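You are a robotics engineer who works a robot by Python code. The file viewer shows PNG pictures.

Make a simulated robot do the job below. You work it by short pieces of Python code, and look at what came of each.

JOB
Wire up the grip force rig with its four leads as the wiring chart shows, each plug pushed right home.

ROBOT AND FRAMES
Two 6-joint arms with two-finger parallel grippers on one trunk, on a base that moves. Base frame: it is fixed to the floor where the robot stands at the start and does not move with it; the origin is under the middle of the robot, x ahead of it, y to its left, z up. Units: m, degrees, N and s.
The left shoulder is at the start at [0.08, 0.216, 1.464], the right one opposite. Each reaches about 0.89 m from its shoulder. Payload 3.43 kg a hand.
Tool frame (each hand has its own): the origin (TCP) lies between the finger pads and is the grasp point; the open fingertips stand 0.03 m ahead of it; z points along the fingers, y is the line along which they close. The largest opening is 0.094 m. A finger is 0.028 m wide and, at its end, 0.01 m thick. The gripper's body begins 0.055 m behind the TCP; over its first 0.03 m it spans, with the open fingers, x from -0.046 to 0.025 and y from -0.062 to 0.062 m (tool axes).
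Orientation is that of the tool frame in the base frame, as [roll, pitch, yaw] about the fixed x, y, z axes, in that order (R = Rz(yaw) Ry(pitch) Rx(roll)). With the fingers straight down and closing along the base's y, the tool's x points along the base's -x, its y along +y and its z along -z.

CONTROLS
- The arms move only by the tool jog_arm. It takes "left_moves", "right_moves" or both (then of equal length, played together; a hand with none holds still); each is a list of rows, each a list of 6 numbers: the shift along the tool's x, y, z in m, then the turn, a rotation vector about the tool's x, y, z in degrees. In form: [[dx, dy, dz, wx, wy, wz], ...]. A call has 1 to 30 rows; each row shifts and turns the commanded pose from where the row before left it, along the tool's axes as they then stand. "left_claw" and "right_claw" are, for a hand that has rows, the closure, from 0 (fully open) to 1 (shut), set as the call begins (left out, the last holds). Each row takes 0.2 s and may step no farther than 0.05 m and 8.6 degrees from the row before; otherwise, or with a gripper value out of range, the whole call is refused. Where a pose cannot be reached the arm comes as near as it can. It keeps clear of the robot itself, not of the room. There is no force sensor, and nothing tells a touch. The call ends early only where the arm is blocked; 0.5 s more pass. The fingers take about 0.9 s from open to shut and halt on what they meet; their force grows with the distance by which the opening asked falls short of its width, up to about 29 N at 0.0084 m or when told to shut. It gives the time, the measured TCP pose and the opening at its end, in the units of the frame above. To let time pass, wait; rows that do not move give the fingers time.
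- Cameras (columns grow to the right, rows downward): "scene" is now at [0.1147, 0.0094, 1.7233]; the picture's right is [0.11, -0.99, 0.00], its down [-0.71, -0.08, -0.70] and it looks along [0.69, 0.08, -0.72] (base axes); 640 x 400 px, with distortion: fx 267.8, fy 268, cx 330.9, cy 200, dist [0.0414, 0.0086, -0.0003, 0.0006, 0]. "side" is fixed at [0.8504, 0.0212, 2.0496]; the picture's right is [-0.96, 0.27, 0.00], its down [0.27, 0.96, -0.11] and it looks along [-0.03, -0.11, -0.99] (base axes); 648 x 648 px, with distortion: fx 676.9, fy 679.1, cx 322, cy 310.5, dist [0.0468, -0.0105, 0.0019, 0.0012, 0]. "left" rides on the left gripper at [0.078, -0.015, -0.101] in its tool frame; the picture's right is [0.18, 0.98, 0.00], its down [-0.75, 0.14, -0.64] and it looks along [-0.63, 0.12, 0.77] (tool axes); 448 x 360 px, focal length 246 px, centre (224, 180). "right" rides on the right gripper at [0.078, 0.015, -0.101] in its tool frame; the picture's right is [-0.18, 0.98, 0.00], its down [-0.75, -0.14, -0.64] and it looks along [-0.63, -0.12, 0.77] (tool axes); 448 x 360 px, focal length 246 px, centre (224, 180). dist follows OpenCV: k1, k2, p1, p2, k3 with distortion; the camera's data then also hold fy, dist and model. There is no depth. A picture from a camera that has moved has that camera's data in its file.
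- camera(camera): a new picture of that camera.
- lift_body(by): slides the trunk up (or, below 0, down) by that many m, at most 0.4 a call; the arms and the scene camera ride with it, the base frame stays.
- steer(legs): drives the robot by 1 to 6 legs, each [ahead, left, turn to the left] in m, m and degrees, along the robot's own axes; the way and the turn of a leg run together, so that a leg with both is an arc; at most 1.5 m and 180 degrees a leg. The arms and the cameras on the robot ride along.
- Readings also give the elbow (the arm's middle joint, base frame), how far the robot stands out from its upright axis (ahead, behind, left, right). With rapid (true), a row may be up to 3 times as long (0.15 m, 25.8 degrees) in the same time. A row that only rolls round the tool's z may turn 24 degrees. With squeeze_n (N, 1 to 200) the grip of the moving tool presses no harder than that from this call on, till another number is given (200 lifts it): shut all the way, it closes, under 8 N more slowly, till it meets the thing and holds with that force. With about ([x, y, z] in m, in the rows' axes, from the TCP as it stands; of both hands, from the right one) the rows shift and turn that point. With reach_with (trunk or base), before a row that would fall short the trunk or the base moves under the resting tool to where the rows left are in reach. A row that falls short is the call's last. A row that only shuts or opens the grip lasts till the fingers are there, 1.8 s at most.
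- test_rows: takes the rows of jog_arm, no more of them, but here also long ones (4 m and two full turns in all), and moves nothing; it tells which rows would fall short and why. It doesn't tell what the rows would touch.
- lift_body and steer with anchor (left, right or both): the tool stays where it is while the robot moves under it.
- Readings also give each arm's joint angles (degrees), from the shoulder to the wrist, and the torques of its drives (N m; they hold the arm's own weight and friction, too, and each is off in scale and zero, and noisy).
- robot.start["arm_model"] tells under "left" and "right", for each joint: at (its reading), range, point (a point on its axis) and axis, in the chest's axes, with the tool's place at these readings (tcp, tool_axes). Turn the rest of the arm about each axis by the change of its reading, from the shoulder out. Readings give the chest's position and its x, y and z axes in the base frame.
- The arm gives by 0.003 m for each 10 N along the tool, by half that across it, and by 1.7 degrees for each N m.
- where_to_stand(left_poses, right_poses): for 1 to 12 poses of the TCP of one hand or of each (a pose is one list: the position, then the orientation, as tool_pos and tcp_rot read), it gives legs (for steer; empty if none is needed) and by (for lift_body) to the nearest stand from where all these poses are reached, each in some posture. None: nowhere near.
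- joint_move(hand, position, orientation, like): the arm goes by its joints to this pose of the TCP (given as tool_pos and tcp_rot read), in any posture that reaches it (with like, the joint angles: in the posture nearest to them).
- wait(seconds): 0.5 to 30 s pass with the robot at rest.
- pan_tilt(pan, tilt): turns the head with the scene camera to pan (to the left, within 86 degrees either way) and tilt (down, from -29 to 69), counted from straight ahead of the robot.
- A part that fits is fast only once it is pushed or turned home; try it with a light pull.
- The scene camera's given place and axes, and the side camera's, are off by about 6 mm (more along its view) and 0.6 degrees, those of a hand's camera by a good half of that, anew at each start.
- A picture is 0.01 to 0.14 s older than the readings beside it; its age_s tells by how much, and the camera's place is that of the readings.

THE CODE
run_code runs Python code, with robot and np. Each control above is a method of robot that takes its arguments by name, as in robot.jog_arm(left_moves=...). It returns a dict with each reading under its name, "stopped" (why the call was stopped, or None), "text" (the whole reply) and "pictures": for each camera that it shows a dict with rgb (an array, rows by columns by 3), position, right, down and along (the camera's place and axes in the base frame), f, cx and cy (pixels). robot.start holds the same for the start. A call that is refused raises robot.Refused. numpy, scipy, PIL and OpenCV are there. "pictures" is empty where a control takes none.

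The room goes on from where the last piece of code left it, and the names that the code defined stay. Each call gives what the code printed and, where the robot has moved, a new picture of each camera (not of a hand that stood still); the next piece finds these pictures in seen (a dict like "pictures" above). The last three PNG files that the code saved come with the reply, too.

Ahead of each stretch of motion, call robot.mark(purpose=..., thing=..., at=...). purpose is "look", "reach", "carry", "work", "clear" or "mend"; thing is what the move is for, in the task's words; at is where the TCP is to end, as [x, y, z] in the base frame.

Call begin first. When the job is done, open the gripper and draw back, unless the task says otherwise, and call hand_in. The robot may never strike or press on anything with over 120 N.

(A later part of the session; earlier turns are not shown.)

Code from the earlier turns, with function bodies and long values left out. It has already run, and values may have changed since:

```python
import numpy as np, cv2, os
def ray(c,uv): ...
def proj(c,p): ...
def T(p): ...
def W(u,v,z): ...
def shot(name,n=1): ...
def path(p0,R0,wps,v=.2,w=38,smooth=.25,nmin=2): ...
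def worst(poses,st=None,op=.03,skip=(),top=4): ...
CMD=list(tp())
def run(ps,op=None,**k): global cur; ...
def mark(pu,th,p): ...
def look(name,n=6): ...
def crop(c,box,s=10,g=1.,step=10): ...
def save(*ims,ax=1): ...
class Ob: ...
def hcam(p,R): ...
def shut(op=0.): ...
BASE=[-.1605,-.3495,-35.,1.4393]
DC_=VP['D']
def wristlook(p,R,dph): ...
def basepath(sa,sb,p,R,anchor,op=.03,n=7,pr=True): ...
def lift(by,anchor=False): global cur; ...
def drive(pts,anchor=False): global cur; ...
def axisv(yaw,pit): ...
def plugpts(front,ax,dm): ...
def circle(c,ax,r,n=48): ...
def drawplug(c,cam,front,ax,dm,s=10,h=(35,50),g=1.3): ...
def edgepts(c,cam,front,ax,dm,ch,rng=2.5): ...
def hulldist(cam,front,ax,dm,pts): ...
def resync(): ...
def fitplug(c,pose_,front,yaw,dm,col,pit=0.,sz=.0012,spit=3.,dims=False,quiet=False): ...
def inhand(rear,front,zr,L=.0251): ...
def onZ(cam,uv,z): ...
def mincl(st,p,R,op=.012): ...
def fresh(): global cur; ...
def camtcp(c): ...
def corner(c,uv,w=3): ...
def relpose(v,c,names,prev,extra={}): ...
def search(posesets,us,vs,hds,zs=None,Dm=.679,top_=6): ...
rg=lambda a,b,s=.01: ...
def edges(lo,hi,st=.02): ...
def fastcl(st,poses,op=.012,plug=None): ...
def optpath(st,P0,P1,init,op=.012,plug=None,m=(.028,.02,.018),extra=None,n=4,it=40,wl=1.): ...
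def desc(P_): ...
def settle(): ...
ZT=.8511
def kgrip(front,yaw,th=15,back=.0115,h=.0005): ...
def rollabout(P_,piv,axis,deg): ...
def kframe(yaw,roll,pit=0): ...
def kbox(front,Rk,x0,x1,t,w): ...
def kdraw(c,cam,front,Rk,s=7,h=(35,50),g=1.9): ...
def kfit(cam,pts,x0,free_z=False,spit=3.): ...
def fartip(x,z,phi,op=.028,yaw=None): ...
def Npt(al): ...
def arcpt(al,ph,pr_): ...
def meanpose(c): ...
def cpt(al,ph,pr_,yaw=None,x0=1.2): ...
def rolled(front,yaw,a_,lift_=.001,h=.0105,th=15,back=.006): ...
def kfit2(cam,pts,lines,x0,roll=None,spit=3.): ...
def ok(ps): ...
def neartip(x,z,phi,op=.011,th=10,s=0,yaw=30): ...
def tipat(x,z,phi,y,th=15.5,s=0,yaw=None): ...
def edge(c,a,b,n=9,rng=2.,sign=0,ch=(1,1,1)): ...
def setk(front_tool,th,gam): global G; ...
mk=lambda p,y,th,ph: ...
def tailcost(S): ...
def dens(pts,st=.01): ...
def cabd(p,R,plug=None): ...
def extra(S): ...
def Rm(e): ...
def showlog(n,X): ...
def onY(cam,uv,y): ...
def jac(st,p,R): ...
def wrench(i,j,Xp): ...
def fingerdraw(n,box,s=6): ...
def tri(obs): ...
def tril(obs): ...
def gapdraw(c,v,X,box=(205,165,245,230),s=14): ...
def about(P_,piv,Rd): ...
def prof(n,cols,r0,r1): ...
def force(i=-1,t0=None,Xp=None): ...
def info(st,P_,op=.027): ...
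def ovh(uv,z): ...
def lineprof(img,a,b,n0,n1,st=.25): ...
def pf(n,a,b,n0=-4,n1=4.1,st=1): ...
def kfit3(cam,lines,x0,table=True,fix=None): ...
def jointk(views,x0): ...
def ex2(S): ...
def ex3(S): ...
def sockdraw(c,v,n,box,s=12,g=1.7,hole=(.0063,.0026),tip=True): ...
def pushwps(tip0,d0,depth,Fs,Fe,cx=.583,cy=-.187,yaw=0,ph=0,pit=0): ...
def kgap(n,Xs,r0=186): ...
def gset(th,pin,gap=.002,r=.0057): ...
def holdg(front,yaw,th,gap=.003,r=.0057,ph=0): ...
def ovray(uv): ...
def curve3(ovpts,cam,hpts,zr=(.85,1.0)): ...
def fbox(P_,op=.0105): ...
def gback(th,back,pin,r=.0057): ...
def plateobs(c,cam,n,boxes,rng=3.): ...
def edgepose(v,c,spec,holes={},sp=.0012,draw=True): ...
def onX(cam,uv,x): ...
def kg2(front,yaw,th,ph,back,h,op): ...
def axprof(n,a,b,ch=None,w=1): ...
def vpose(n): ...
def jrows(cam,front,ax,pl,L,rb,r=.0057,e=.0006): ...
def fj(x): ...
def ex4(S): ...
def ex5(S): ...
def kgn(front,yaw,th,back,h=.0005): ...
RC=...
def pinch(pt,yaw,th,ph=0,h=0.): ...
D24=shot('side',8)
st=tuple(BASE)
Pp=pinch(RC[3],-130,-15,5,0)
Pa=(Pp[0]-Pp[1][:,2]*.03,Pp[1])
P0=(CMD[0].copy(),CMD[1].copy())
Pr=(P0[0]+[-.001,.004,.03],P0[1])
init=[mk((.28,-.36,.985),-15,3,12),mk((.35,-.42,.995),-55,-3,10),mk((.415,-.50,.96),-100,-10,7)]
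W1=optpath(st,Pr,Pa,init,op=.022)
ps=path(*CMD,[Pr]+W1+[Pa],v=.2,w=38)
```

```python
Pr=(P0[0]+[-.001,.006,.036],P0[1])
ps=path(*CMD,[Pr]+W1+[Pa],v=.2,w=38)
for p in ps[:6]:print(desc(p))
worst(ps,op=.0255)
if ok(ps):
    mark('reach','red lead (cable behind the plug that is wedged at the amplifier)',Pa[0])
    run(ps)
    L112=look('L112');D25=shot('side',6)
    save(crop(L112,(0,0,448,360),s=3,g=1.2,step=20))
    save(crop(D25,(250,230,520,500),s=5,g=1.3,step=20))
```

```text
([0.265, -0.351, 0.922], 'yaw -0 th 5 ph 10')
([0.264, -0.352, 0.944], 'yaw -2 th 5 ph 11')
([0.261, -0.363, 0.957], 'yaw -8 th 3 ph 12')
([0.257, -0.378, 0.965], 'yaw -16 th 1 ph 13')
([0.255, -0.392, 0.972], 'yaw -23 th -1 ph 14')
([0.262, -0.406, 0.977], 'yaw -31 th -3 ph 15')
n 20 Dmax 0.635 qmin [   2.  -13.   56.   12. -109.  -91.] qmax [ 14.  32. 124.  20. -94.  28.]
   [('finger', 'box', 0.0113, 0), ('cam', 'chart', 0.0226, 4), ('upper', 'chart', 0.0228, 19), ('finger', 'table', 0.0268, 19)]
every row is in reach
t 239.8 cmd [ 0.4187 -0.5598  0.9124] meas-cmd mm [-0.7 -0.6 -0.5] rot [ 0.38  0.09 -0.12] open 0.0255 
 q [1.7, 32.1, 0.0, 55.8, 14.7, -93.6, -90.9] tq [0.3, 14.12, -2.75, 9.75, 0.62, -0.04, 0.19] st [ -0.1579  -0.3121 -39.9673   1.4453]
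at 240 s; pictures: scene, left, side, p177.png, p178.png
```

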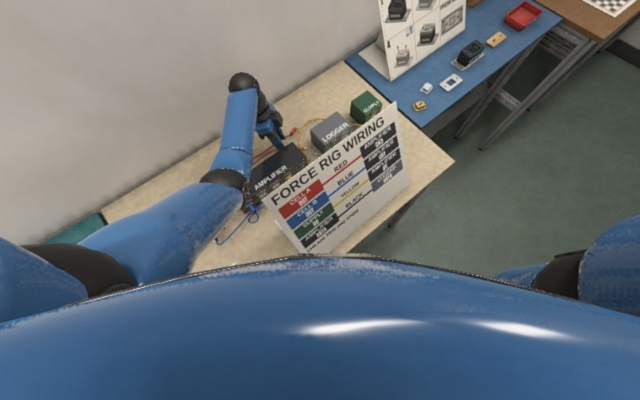

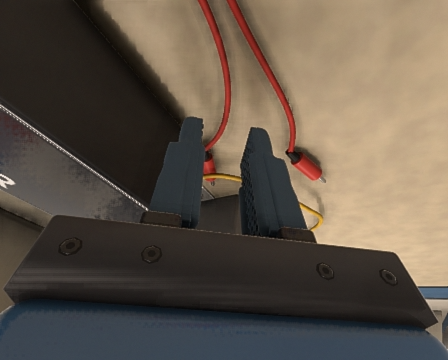

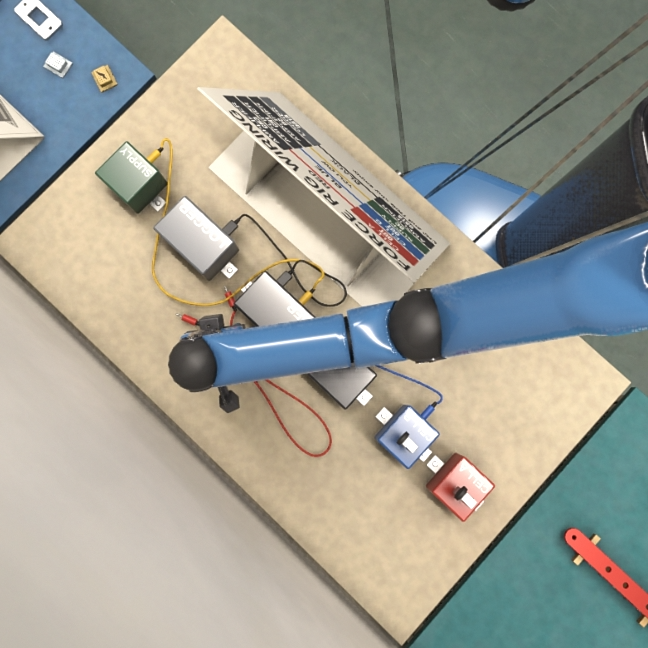

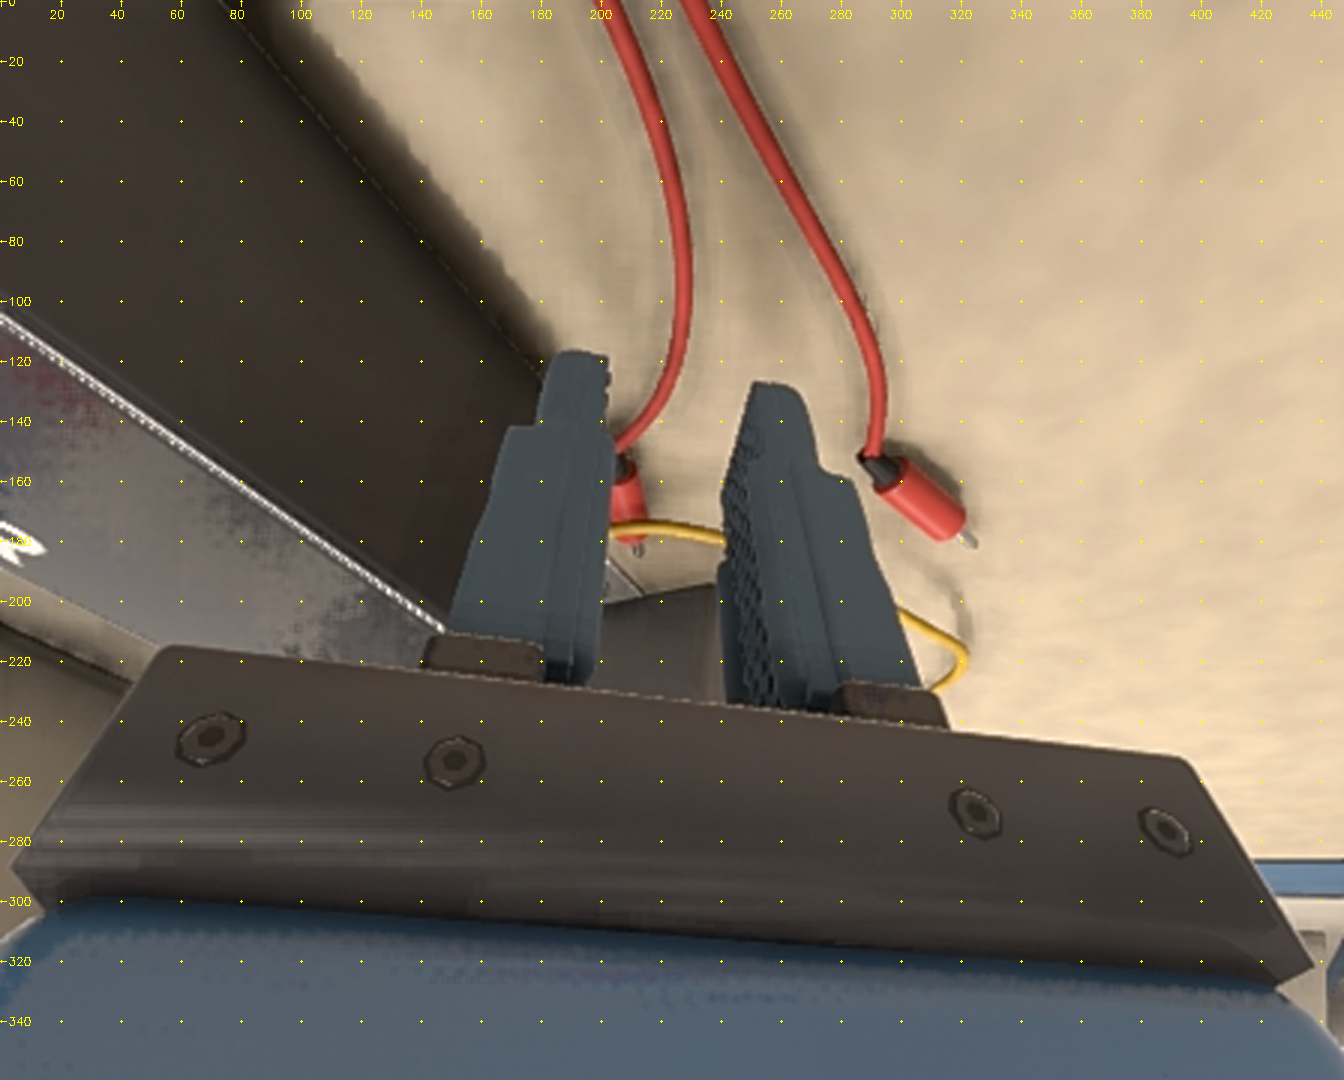

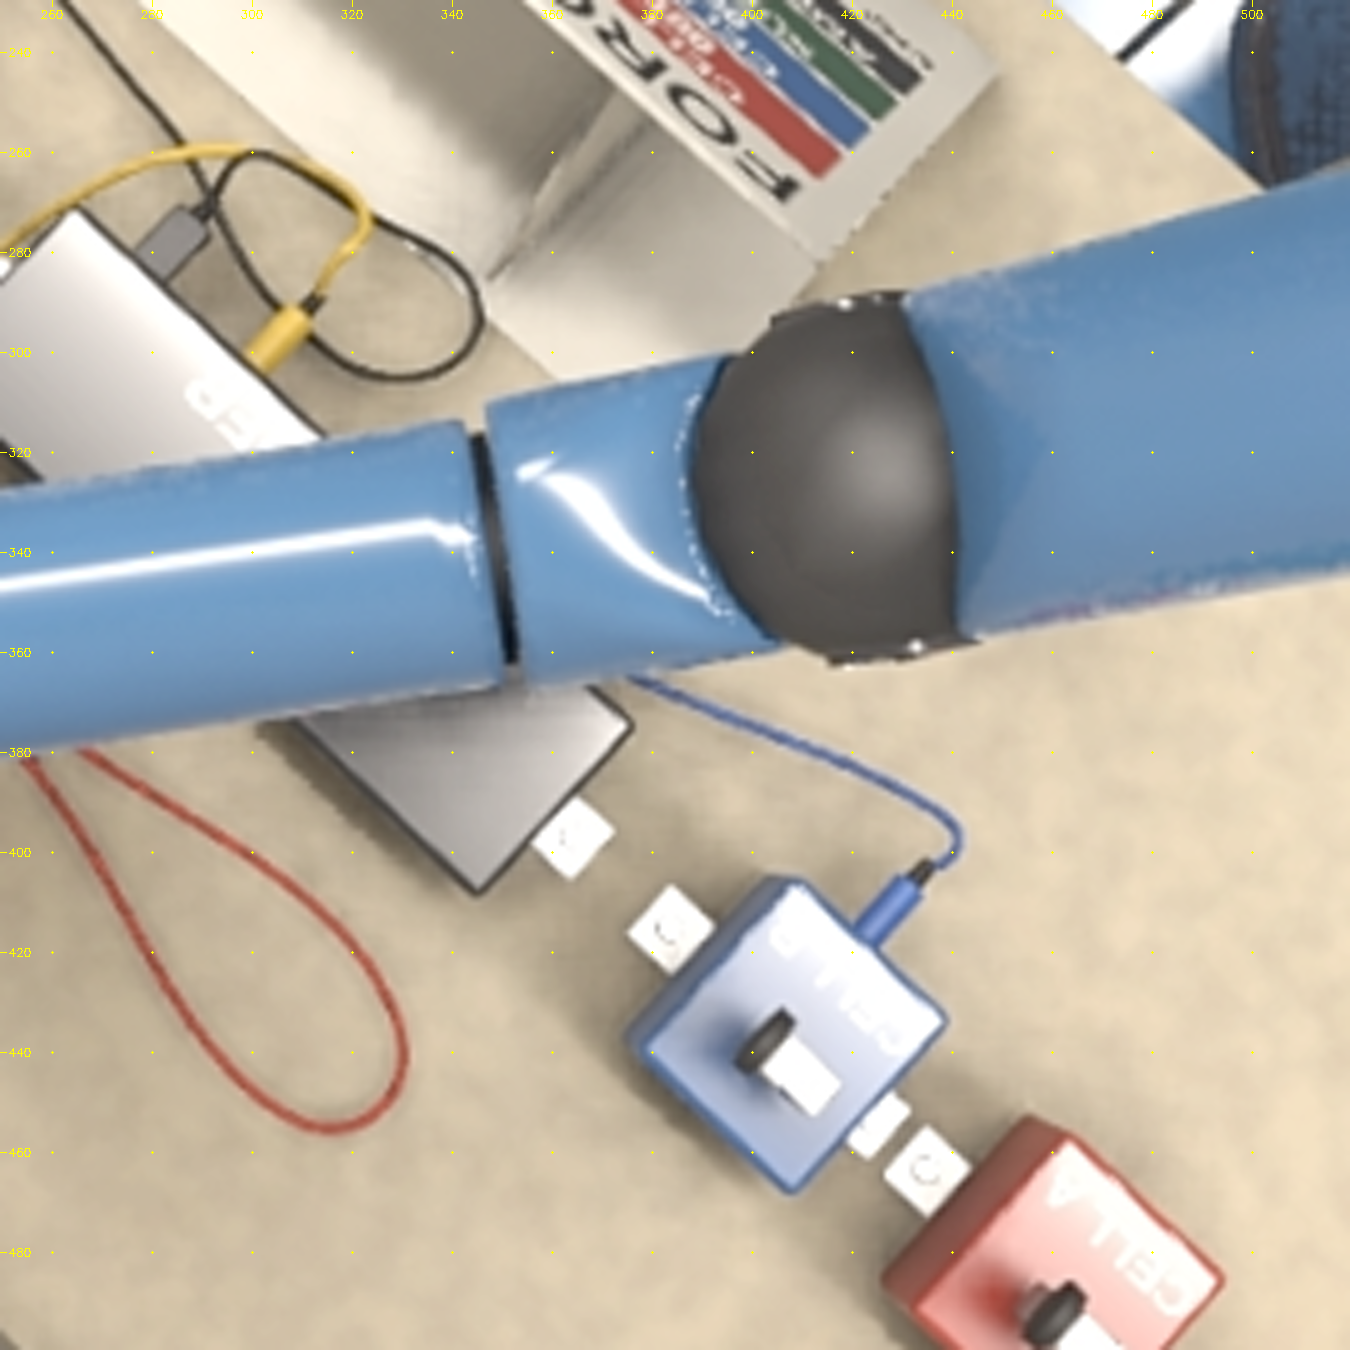

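```python
pm=meanpose(L112);cam=hcam(*pm)
img=L112['rgb'].astype(float);red=img[...,0]/(img.sum(2)+1)
def cen(y,x0,x1):
    r=np.clip(red[y,x0:x1]-.47,0,None);return x0+(r*np.arange(len(r))).sum()/r.sum()
pts=[(cen(y,x-7,x+8),y) for y,x in((5,206),(20,212),(40,219),(60,224),(80,227),(100,228),(115,226),(130,222),(140,215))]
print(np.round(pts,1))
for z in (.002,.006,.012,.02):
    print(z,[proj(cam,T(onZ(DC_,proj(DC_,W(*p)),ZT+z))).round(1).tolist() for p in RC[:7]])
for uv in pts:
    o,d=ray(cam,uv);print(np.round(uv,1),[(o+d*(ZT+z-o[2])/d[2]).round(4).tolist() for z in(.002,.01)])
```

```text
[[204.4   5. ]
 [210.8  20. ]
 [218.1  40. ]
 [223.6  60. ]
 [226.8  80. ]
 [227.5 100. ]
 [225.5 115. ]
 [220.5 130. ]
 [213.8 140. ]]
0.002 [[205.6, 150.5], [215.0, 140.4], [222.6, 124.1], [226.2, 103.3], [224.0, 79.0], [215.2, 40.5], [192.9, -14.0]]
0.006 [[204.3, 153.6], [213.7, 143.5], [221.3, 127.3], [224.8, 106.5], [222.4, 82.1], [213.3, 43.3], [190.2, -11.8]]
0.012 [[202.2, 158.3], [211.6, 148.3], [219.2, 132.2], [222.6, 111.4], [220.0, 86.9], [210.4, 47.8], [186.0, -8.2]]
0.02 [[199.3, 165.0], [208.8, 155.1], [216.3, 139.1], [219.5, 118.4], [216.5, 93.8], [206.1, 54.3], [179.9, -3.1]]
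[204.4   5. ] [[0.4309, -0.5049, 0.8531], [0.4336, -0.5034, 0.8611]]
[210.8  20. ] [[0.4302, -0.5118, 0.8531], [0.433, -0.5099, 0.8611]]
[218.1  40. ] [[0.4286, -0.5217, 0.8531], [0.4315, -0.5192, 0.8611]]
[223.6  60. ] [[0.426, -0.5323, 0.8531], [0.429, -0.5292, 0.8611]]
[226.8  80. ] [[0.4216, -0.5437, 0.8531], [0.4249, -0.5399, 0.8611]]
[227.5 100. ] [[0.4152, -0.5562, 0.8531], [0.4189, -0.5516, 0.8611]]
[225.5 115. ] [[0.4081, -0.5661, 0.8531], [0.4122, -0.561, 0.8611]]
[220.5 130. ] [[0.398, -0.5765, 0.8531], [0.4027, -0.5708, 0.8611]]
[213.8 140. ] [[0.388, -0.5832, 0.8531], [0.3933, -0.5771, 0.8611]]
at 240 s; pictures: none, as the robot has not moved
```

```python
Pp=pinch((.4141,-.5578),-130,-14,3,.0003);print(desc(Pp),info(st,Pp,.014))
Pc=(Pp[0]+[.0007,.0006,.0004],Pp[1])
ps=path(*CMD,[Pc],v=.05,w=20)
worst(ps,op=.016)
if ok(ps):
    mark('reach','red lead (cable behind the wedged plug)',Pc[0])
    run(ps,op=.015)
    shut()
    L113=look('L113')
    save(crop(L113,(120,40,360,240),s=5,g=1.3,step=20))
```

```text
([0.411, -0.564, 0.884], 'yaw -130 th -14 ph 3') D 0.641 q [  0.  31.  53.  14. -87. -91.] body 0.242 self True [(0.0109, 'finger', 'box'), (0.0156, 'body', 'box')]
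n 5 Dmax 0.641 qmin [  1.  31.  53.  14. -93. -92.] qmax [  2.  32.  56.  15. -87. -91.]
   [('finger', 'table', -0.0003, 4), ('finger', 'box', 0.0108, 4), ('body', 'box', 0.0162, 4), ('upper', 'chart', 0.0175, 4)]
every row is in reach
t 241.1 cmd [ 0.412  -0.5631  0.8843] meas-cmd mm [-0.5 -1.7  1.5] rot [ 0.33  0.12 -0.02] open 0.0149 
 q [0.6, 31.1, 0.0, 52.9, 13.8, -87.5, -91.3] tq [-0.12, 14.4, -2.43, 10.25, 0.38, -0.04, 0.22] st [ -0.1578  -0.3121 -39.9673   1.4453]
t 241.9 cmd [ 0.412  -0.5631  0.8843] meas-cmd mm [-0.4 -1.9  1.2] rot [ 0.33  0.12 -0.02] open 0.0028 
 q [0.6, 31.1, 0.0, 52.8, 13.8, -87.4, -91.2] tq [-0.86, 14.61, -2.73, 9.68, 0.53, -0.19, 0.12] st [ -0.1578  -0.3122 -39.9673   1.4453]
at 242 s; pictures: scene, left, side, p179.png
```

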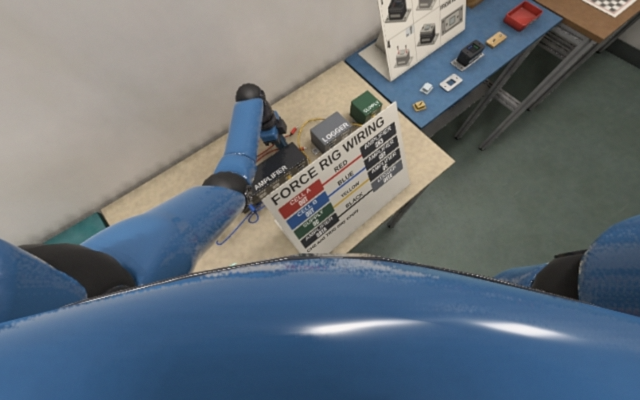

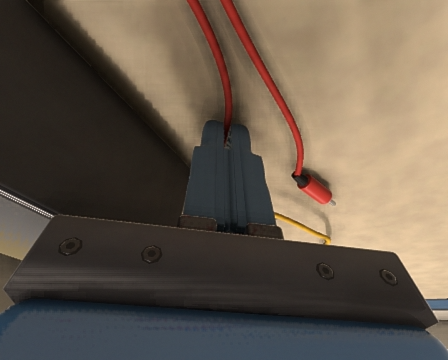

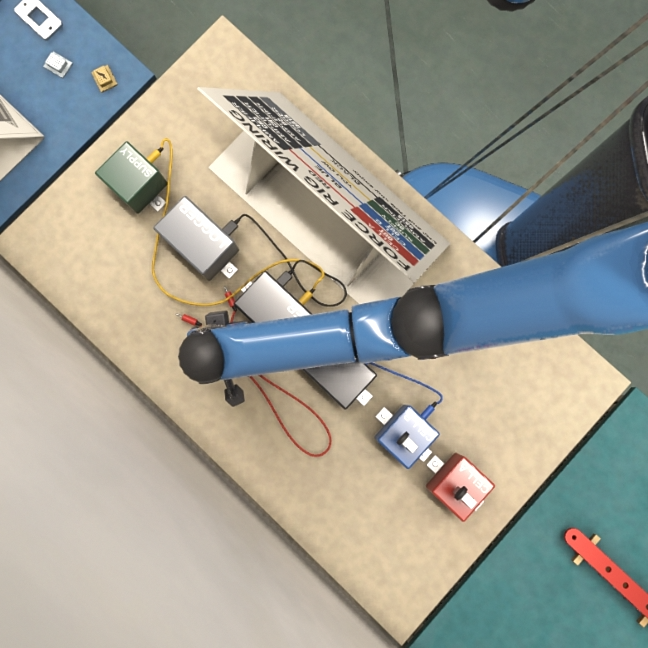

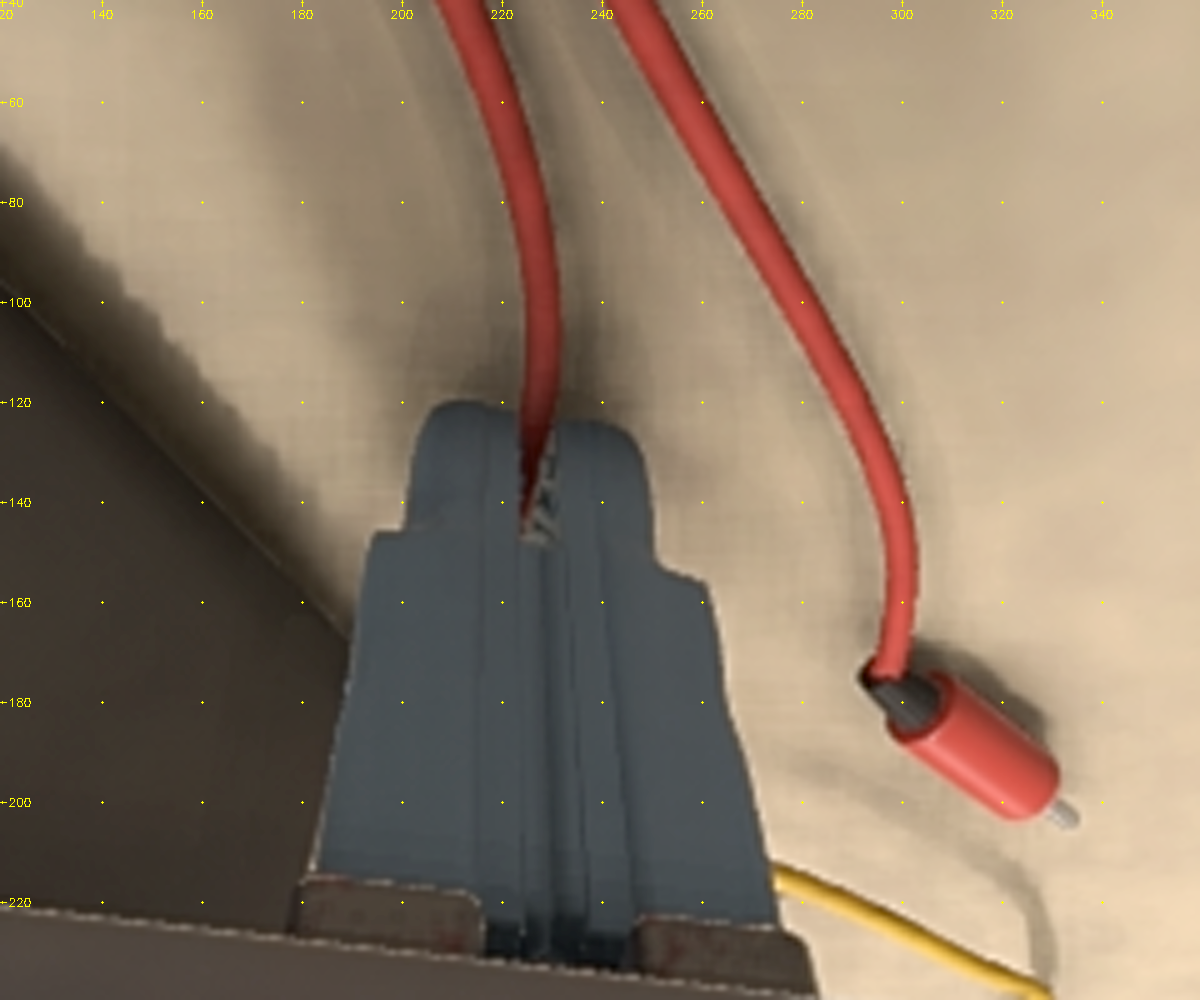

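```python
for fr_ in ((.40,-.50),(.41,-.50),(.42,-.50),(.43,-.51),(.42,-.52)):
    for yw in(-70,-90,-110):
        for th in (10,18):
            P=kgn(fr_,yw,th,.012);print(fr_,yw,th,info(st,P,.024))
```

```text
(0.4, -0.5) -70 10 D 0.601 q [ -1.  21.  70.  -5. -99. -29.] body 0.196 self True [(-0.013, 'finger', 'box'), (0.0054, 'body', 'box')]
(0.4, -0.5) -70 18 D 0.628 q [  -3.   27.   59.   -8. -102.  -28.] body 0.218 self True [(-0.0113, 'finger', 'box'), (0.001, 'body', 'box')]
(0.4, -0.5) -90 10 D 0.599 q [ -2.  20.  70.  -8. -97. -49.] body 0.192 self True [(-0.0032, 'finger', 'box'), (0.0054, 'body', 'box')]
(0.4, -0.5) -90 18 D 0.620 q [  -5.   25.   63.  -13. -100.  -46.] body 0.206 self True [(-0.0032, 'finger', 'box'), (0.001, 'body', 'box')]
(0.4, -0.5) -110 10 D 0.595 q [ -2.  19.  72.  -9. -95. -68.] body 0.188 self True [(-0.0013, 'finger', 'box'), (0.0054, 'body', 'box')]
(0.4, -0.5) -110 18 D 0.609 q [ -6.  22.  67. -16. -96. -65.] body 0.193 self True [(-0.0045, 'finger', 'box'), (-0.0013, 'block', 'box')]
(0.41, -0.5) -70 10 D 0.607 q [ -1.  22.  67.  -5. -98. -30.] body 0.204 self True [(-0.003, 'finger', 'box'), (0.0054, 'body', 'box')]
(0.41, -0.5) -70 18 D 0.634 q [  -2.   28.   57.   -8. -101.  -28.] body 0.227 self True [(-0.0013, 'finger', 'box'), (0.0011, 'body', 'box')]
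(0.41, -0.5) -90 10 D 0.605 q [ -1.  22.  68.  -8. -96. -49.] body 0.200 self True [(0.0054, 'body', 'box'), (0.0068, 'finger', 'box')]
(0.41, -0.5) -90 18 D 0.626 q [ -4.  26.  60. -13. -99. -47.] body 0.214 self True [(0.001, 'body', 'box'), (0.0068, 'finger', 'box')]
(0.41, -0.5) -110 10 D 0.601 q [ -1.  21.  70.  -9. -94. -69.] body 0.196 self True [(0.0054, 'body', 'box'), (0.0083, 'finger', 'box')]
(0.41, -0.5) -110 18 D 0.615 q [ -5.  23.  65. -16. -95. -66.] body 0.200 self True [(0.001, 'body', 'box'), (0.0047, 'finger', 'box')]
(0.42, -0.5) -70 10 D 0.614 q [  0.  24.  65.  -5. -97. -31.] body 0.211 self True [(0.007, 'finger', 'box'), (0.0078, 'body', 'box')]
(0.42, -0.5) -70 18 D 0.640 q [  -2.   30.   54.   -9. -100.  -29.] body 0.235 self True [(0.0078, 'body', 'box'), (0.0087, 'finger', 'box')]
(0.42, -0.5) -90 10 D 0.611 q [ -0.  23.  66.  -8. -96. -50.] body 0.208 self True [(0.0054, 'body', 'box'), (0.0168, 'finger', 'box')]
(0.42, -0.5) -90 18 D 0.632 q [ -3.  28.  58. -13. -98. -47.] body 0.223 self True [(0.001, 'body', 'box'), (0.0076, 'upper', 'chart')]
(0.42, -0.5) -110 10 D 0.607 q [ -1.  22.  67.  -9. -93. -70.] body 0.203 self True [(0.0054, 'body', 'box'), (0.0183, 'finger', 'box')]
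(0.42, -0.5) -110 18 D 0.621 q [ -4.  25.  62. -16. -94. -66.] body 0.208 self True [(0.001, 'body', 'box'), (0.0109, 'upper', 'chart')]
(0.43, -0.51) -70 10 D 0.625 q [  0.  27.  61.  -5. -96. -30.] body 0.224 self True [(0.0124, 'body', 'box'), (0.017, 'finger', 'box')]
(0.43, -0.51) -70 18 D 0.652 q [ -2.  33.  48.  -9. -97. -28.] body 0.250 self True [(0.0148, 'body', 'box'), (0.0175, 'upper', 'chart')]
(0.43, -0.51) -90 10 D 0.622 q [ -0.  26.  62.  -8. -94. -50.] body 0.220 self True [(0.0103, 'body', 'box'), (0.0172, 'upper', 'chart')]
(0.43, -0.51) -90 18 D 0.643 q [ -3.  31.  52. -13. -96. -47.] body 0.237 self True [(0.0081, 'upper', 'chart'), (0.0089, 'body', 'box')]
(0.43, -0.51) -110 10 D 0.619 q [ -1.  25.  63.  -9. -92. -69.] body 0.215 self True [(0.009, 'body', 'box'), (0.0182, 'upper', 'chart')]
(0.43, -0.51) -110 18 D 0.632 q [ -4.  28.  57. -16. -93. -66.] body 0.221 self True [(0.0035, 'body', 'box'), (0.0048, 'upper', 'chart')]
(0.42, -0.52) -70 10 D 0.624 q [ -2.  26.  61.  -5. -96. -29.] body 0.220 self True [(0.007, 'finger', 'box'), (0.0078, 'body', 'box')]
(0.42, -0.52) -70 18 D 0.651 q [ -3.  33.  48.  -8. -98. -27.] body 0.246 self True [(0.0078, 'body', 'box'), (0.0087, 'finger', 'box')]
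(0.42, -0.52) -90 10 D 0.622 q [ -2.  26.  62.  -7. -94. -48.] body 0.216 self True [(0.0054, 'body', 'box'), (0.0134, 'upper', 'chart')]
(0.42, -0.52) -90 18 D 0.643 q [ -5.  31.  52. -13. -96. -45.] body 0.233 self True [(0.001, 'body', 'box'), (0.0038, 'upper', 'chart')]
(0.42, -0.52) -110 10 D 0.618 q [ -2.  25.  63.  -9. -92. -68.] body 0.211 self True [(0.0054, 'body', 'box'), (0.0148, 'upper', 'chart')]
(0.42, -0.52) -110 18 D 0.632 q [ -6.  28.  58. -16. -93. -64.] body 0.218 self True [(0.001, 'body', 'box'), (0.001, 'upper', 'chart')]
at 242 s; pictures: none, as the robot has not moved
```

```python
wp=[pinch(p,y,-14,3,.0015) for p,y in(((.435,-.540),-125),((.450,-.505),-105),((.450,-.465),-92),((.441,-.41),-88))]
ps=path(*CMD,wp,v=.08,w=30)
worst(ps,op=.004)
if ok(ps):
    mark('carry','red lead (draw the wedged plug out into the open)',wp[-1][0])
    run(ps)
    L114=look('L114');D26=shot('side',6)
    save(crop(L114,(0,0,448,360),s=3,g=1.2,step=20))
    save(crop(D26,(150,240,420,510),s=5,g=1.3,step=20))
```

```text
n 14 Dmax 0.641 qmin [  1.  14.  53.  14. -90. -91.] qmax [ 18.  31.  79.  14. -86. -64.]
   [('finger', 'table', 0.0001, 0), ('body', 'box', 0.0173, 0), ('finger', 'box', 0.0181, 0), ('upper', 'chart', 0.0188, 0)]
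every row is in reach
t 245.0 cmd [ 0.4429 -0.4163  0.8851] meas-cmd mm [0.5 0.7 1.2] rot [-0.02  0.01 -0.25] open 0.0027 
 q [17.6, 14.0, 0.0, 79.4, 14.0, -90.4, -65.0] tq [-0.35, 10.81, -2.64, 10.07, 0.42, -0.07, 0.15] st [ -0.1579  -0.3119 -39.9673   1.4453]
at 245 s; pictures: scene, left, side, p180.png, p181.png
```

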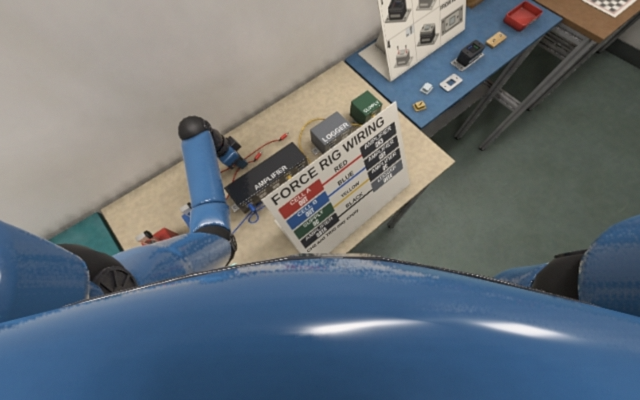

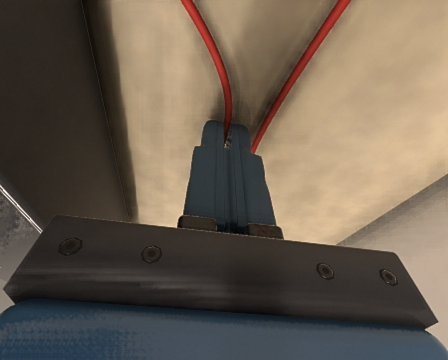

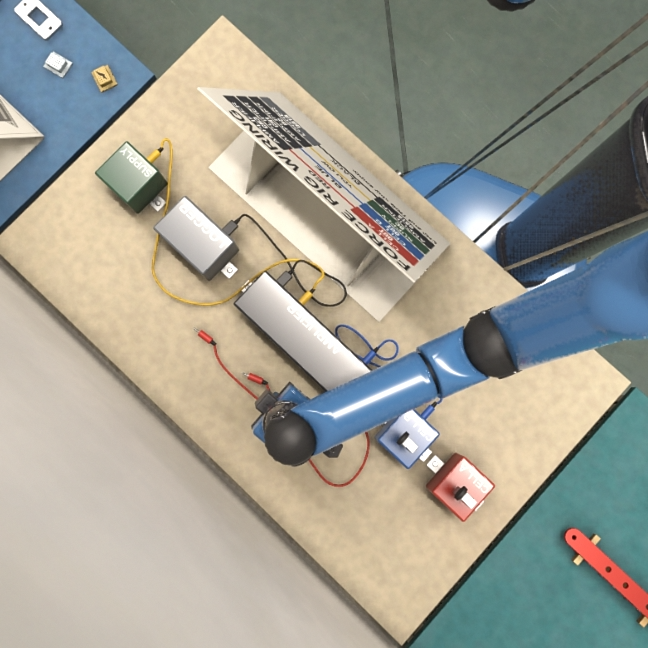

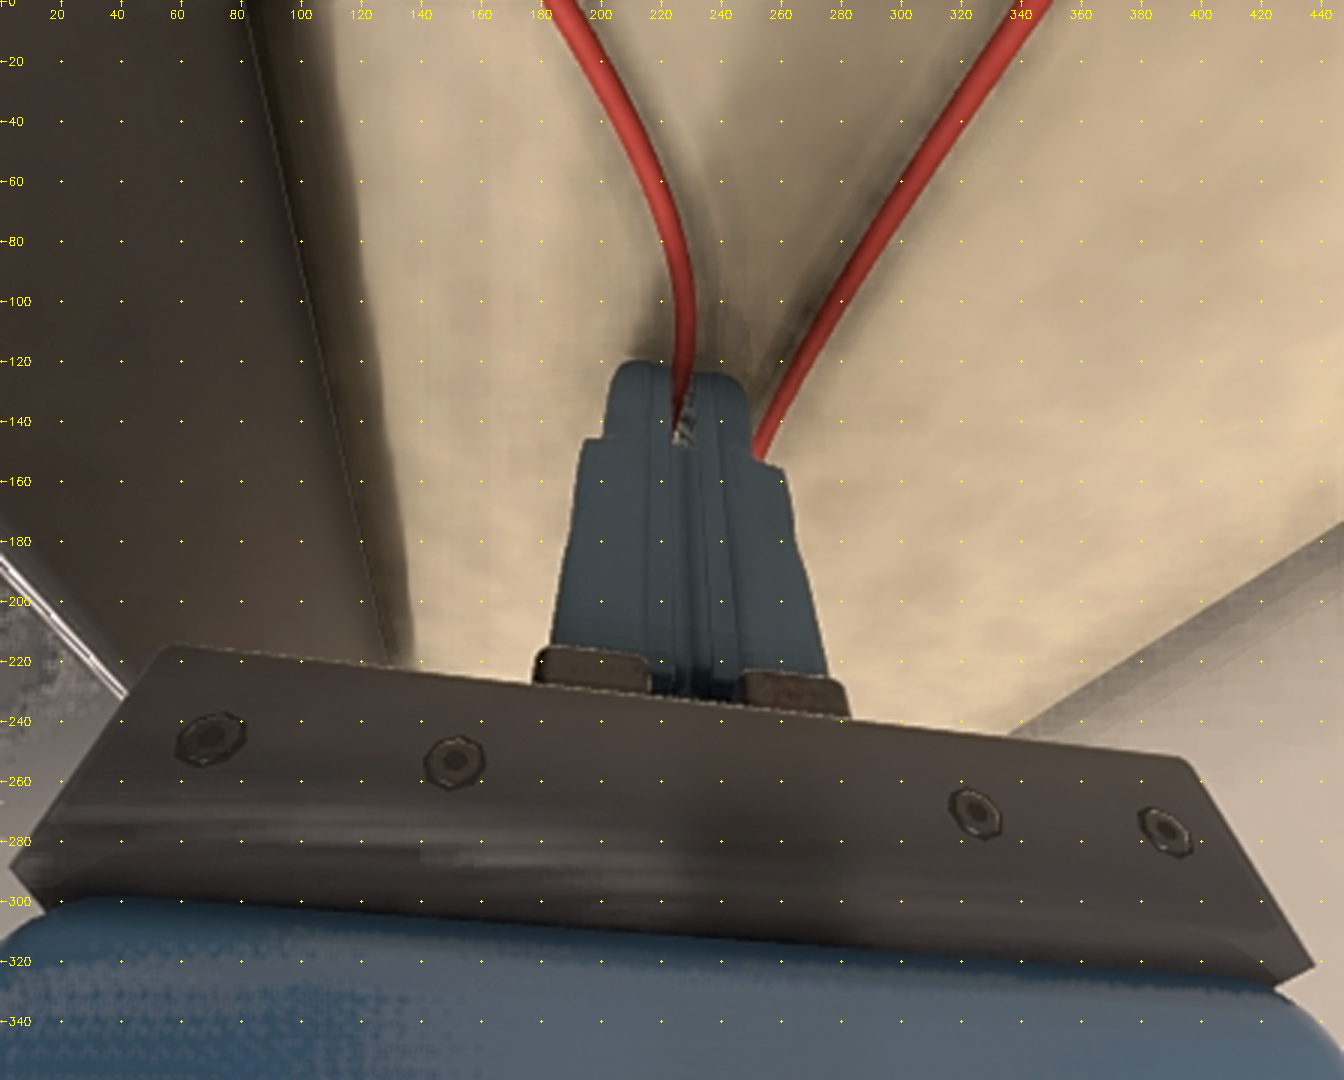

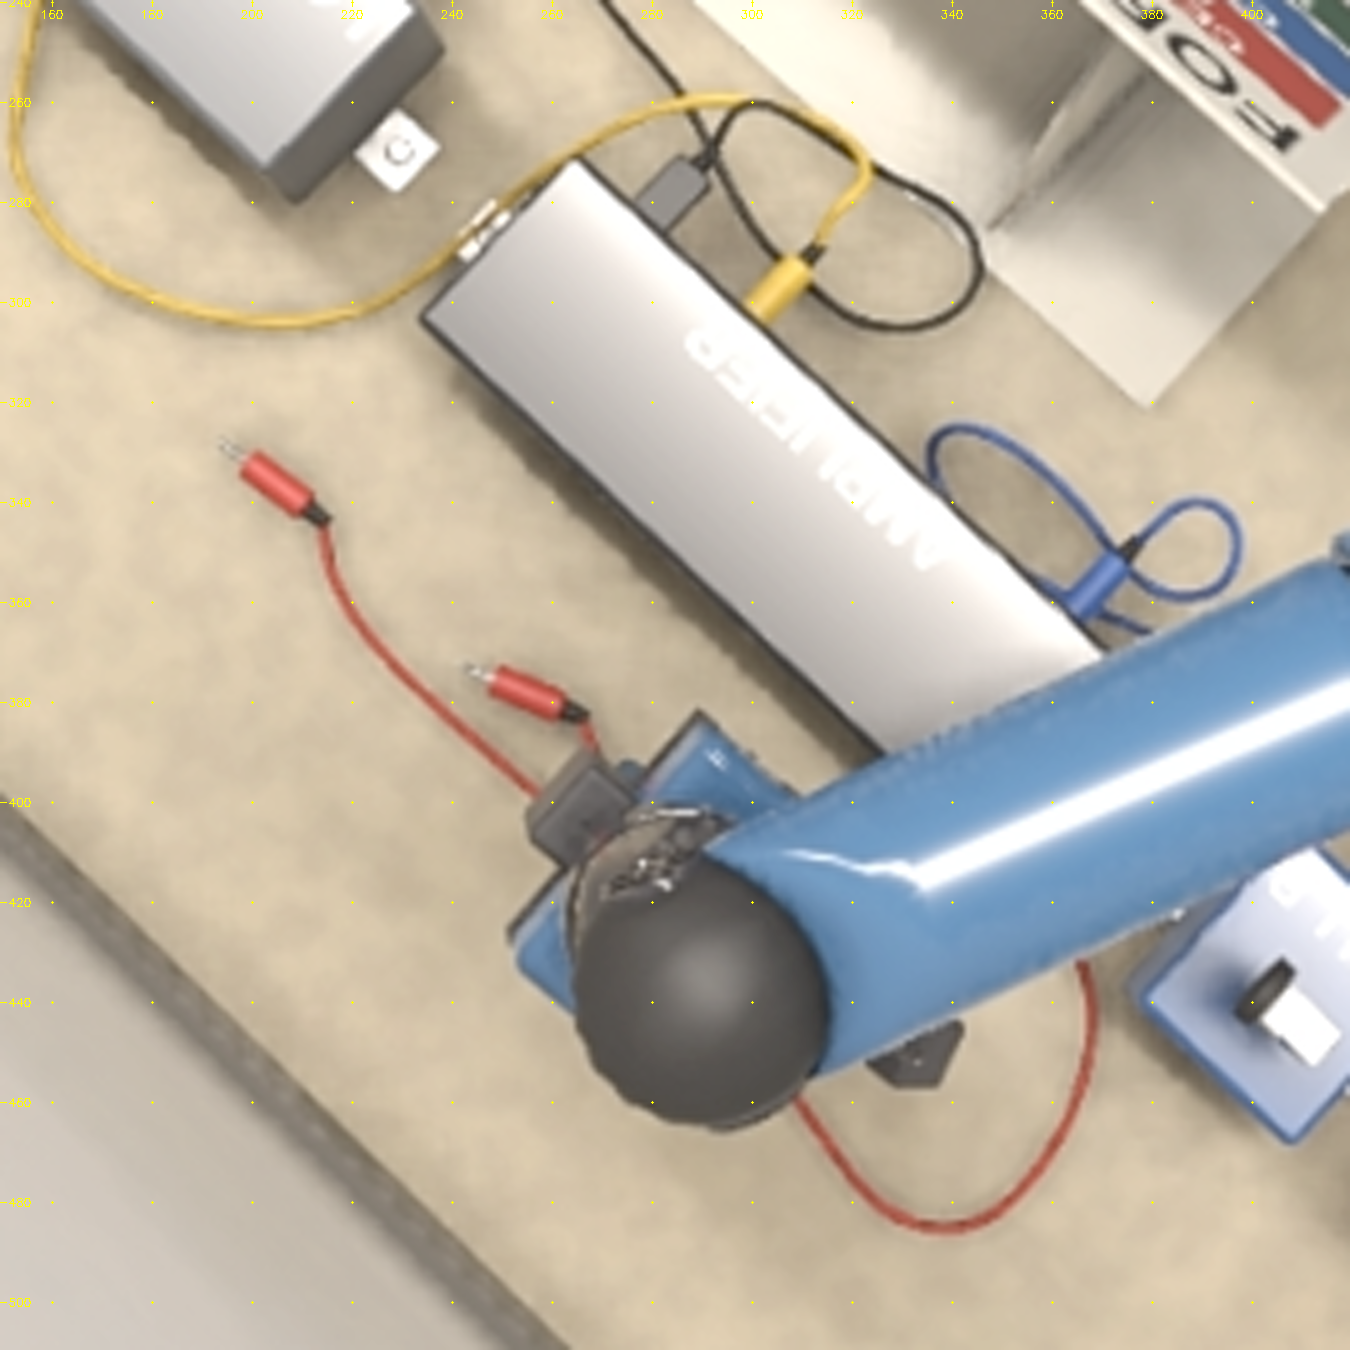

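```python
save(crop(D26,(185,315,285,410),s=12,g=1.4,step=10))
for n,(a,b) in dict(r2=((248.3,375.3),(262,381)),r1=((199,332.3),(211,340.3))).items():
    A_=ovh(a,ZT+.006);B_=ovh(b,ZT+.006);d=A_-B_;yw=np.degrees(np.arctan2(d[1],d[0]));print(n,A_.round(4),B_.round(4),round(yw,1),np.linalg.norm(d))
    for th in(-6,5,10,15):
        P=kgn(A_,yw,th,.012);print('  ',th,info(st,P,.022))
print([ovh(p,ZT+.002).round(4) for p in((214.5,346),(218,358),(228,372),(240,383),(250,392),(257,398))])
```

```text
r2 [ 0.4425 -0.4903  0.8571] [ 0.4333 -0.4659  0.8571] -69.3 0.026134939764799973
   -6 D 0.579 q [  7.  16.  77.   4. -88. -36.] body 0.189 self True [(0.0078, 'body', 'box'), (0.0254, 'finger', 'box')]
   5 D 0.608 q [  4.  23.  67.  -3. -94. -33.] body 0.213 self True [(0.0149, 'body', 'box'), (0.0291, 'finger', 'box')]
   10 D 0.623 q [  3.  26.  61.  -5. -96. -32.] body 0.227 self True [(0.0185, 'body', 'box'), (0.0255, 'upper', 'chart')]
   15 D 0.639 q [  2.  30.  54.  -8. -97. -31.] body 0.242 self True [(0.0211, 'upper', 'chart'), (0.0216, 'body', 'box')]
r1 [ 0.4475 -0.6063  0.8571] [ 0.4432 -0.581   0.8571] -80.3 0.025712601361592948
   -6 D 0.644 q [ -2.  32.  52.   4. -79. -39.] body 0.243 self True [(0.012, 'upper', 'chart'), (0.0184, 'body', 'box')]
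   5 D 0.675 q [ -5.  43.  32.  -3. -79. -35.] body 0.282 self True [(0.0229, 'body', 'box'), (0.0395, 'finger', 'box')]
   10 D 0.690 q [ -6.  53.  12.  -6. -74. -32.] body 0.312 self True [(0.0253, 'body', 'box'), (0.04, 'finger', 'box')]
   15 D 0.706 q [ -7.  53.  12.  -8. -78. -30.] body 0.311 self True [(0.0274, 'body', 'box'), (0.0405, 'finger', 'box')]
[array([ 0.4464, -0.5701,  0.8531]), array([ 0.4574, -0.5508,  0.8531]), array([ 0.463 , -0.5209,  0.8531]), array([ 0.4624, -0.4921,  0.8531]), array([ 0.4617, -0.4684,  0.8531]), array([ 0.4608, -0.4522,  0.8531])]
at 245 s; pictures: p182.png
```

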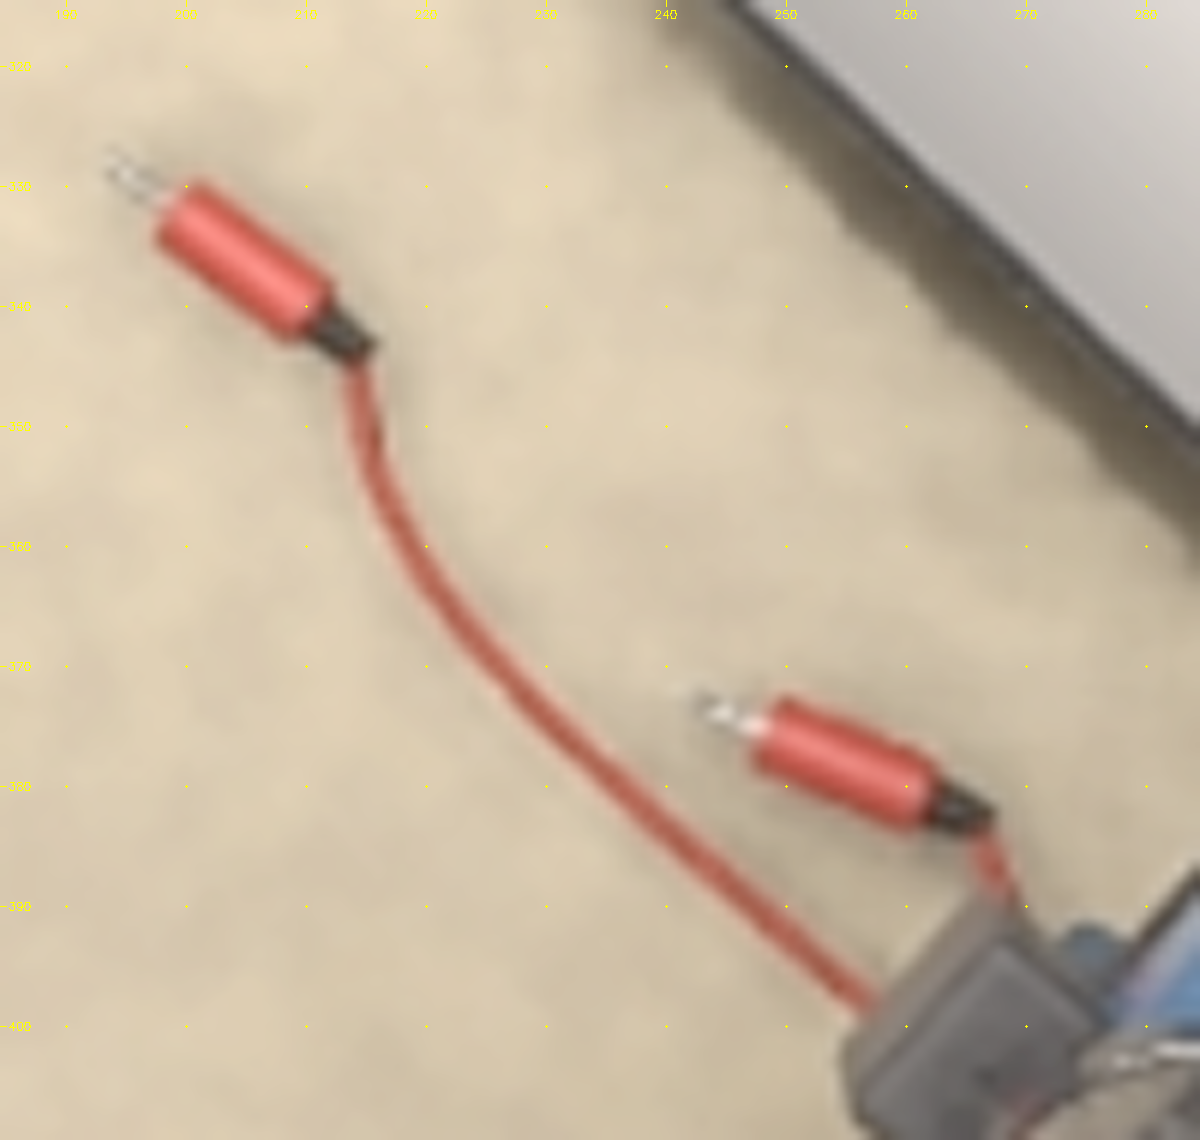

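```python
f2=np.array([.4425,-.4903,ZT+.0057]);yw2=-69.3
Pg=kgn(f2,yw2,10,.012);Ph=(Pg[0]-Pg[1][:,2]*.024,Pg[1])
Pu=(CMD[0]+[0,0,.016],CMD[1])
ps=[(CMD[0].copy(),CMD[1].copy())]*2+path(*CMD,[Pu,Ph],v=.1,w=32)
for p in ps:print(desc(p))
worst(ps,op=.021)
if ok(ps):
    mark('reach','red lead, plug for AMPLIFIER CH3',Ph[0])
    run(ps,op=.021)
    L115=look('L115');D27=shot('side',6)
    save(crop(L115,(120,20,360,220),s=6,g=1.3,step=20))
    save(crop(D27,(170,290,440,540),s=5,g=1.3,step=20))
```

```text
([0.443, -0.416, 0.885], 'yaw -88 th -14 ph 3')
([0.443, -0.416, 0.885], 'yaw -88 th -14 ph 3')
([0.443, -0.417, 0.889], 'yaw -88 th -14 ph 3')
([0.443, -0.42, 0.898], 'yaw -87 th -12 ph 3')
([0.442, -0.43, 0.902], 'yaw -84 th -9 ph 3')
([0.44, -0.441, 0.904], 'yaw -80 th -4 ph 3')
([0.439, -0.452, 0.905], 'yaw -76 th 1 ph 2')
([0.438, -0.464, 0.906], 'yaw -73 th 6 ph 1')
([0.437, -0.472, 0.907], 'yaw -70 th 9 ph 0')
([0.437, -0.475, 0.907], 'yaw -69 th 10 ph -0')
n 10 Dmax 0.613 qmin [   3.   14.   65.   -5. -100.  -65.] qmax [ 18.  26.  81.  14. -90. -33.]
   [('finger', 'table', 0.0004, 0), ('upper', 'chart', 0.0236, 9), ('body', 'box', 0.024, 0), ('finger', 'box', 0.0321, 9)]
every row is in reach
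t 247.8 cmd [ 0.4367 -0.4749  0.9072] meas-cmd mm [ 0.3  0.4 -0.5] rot [ 0.12  0.25 -0.06] open 0.0207 
 q [2.6, 26.4, 0.0, 65.2, -5.3, -100.3, -32.6] tq [-1.05, 13.33, -2.33, 9.21, -0.05, -0.14, 0.18] st [ -0.1581  -0.3118 -39.9673   1.4453]
at 248 s; pictures: scene, left, side, p183.png, p184.png
```

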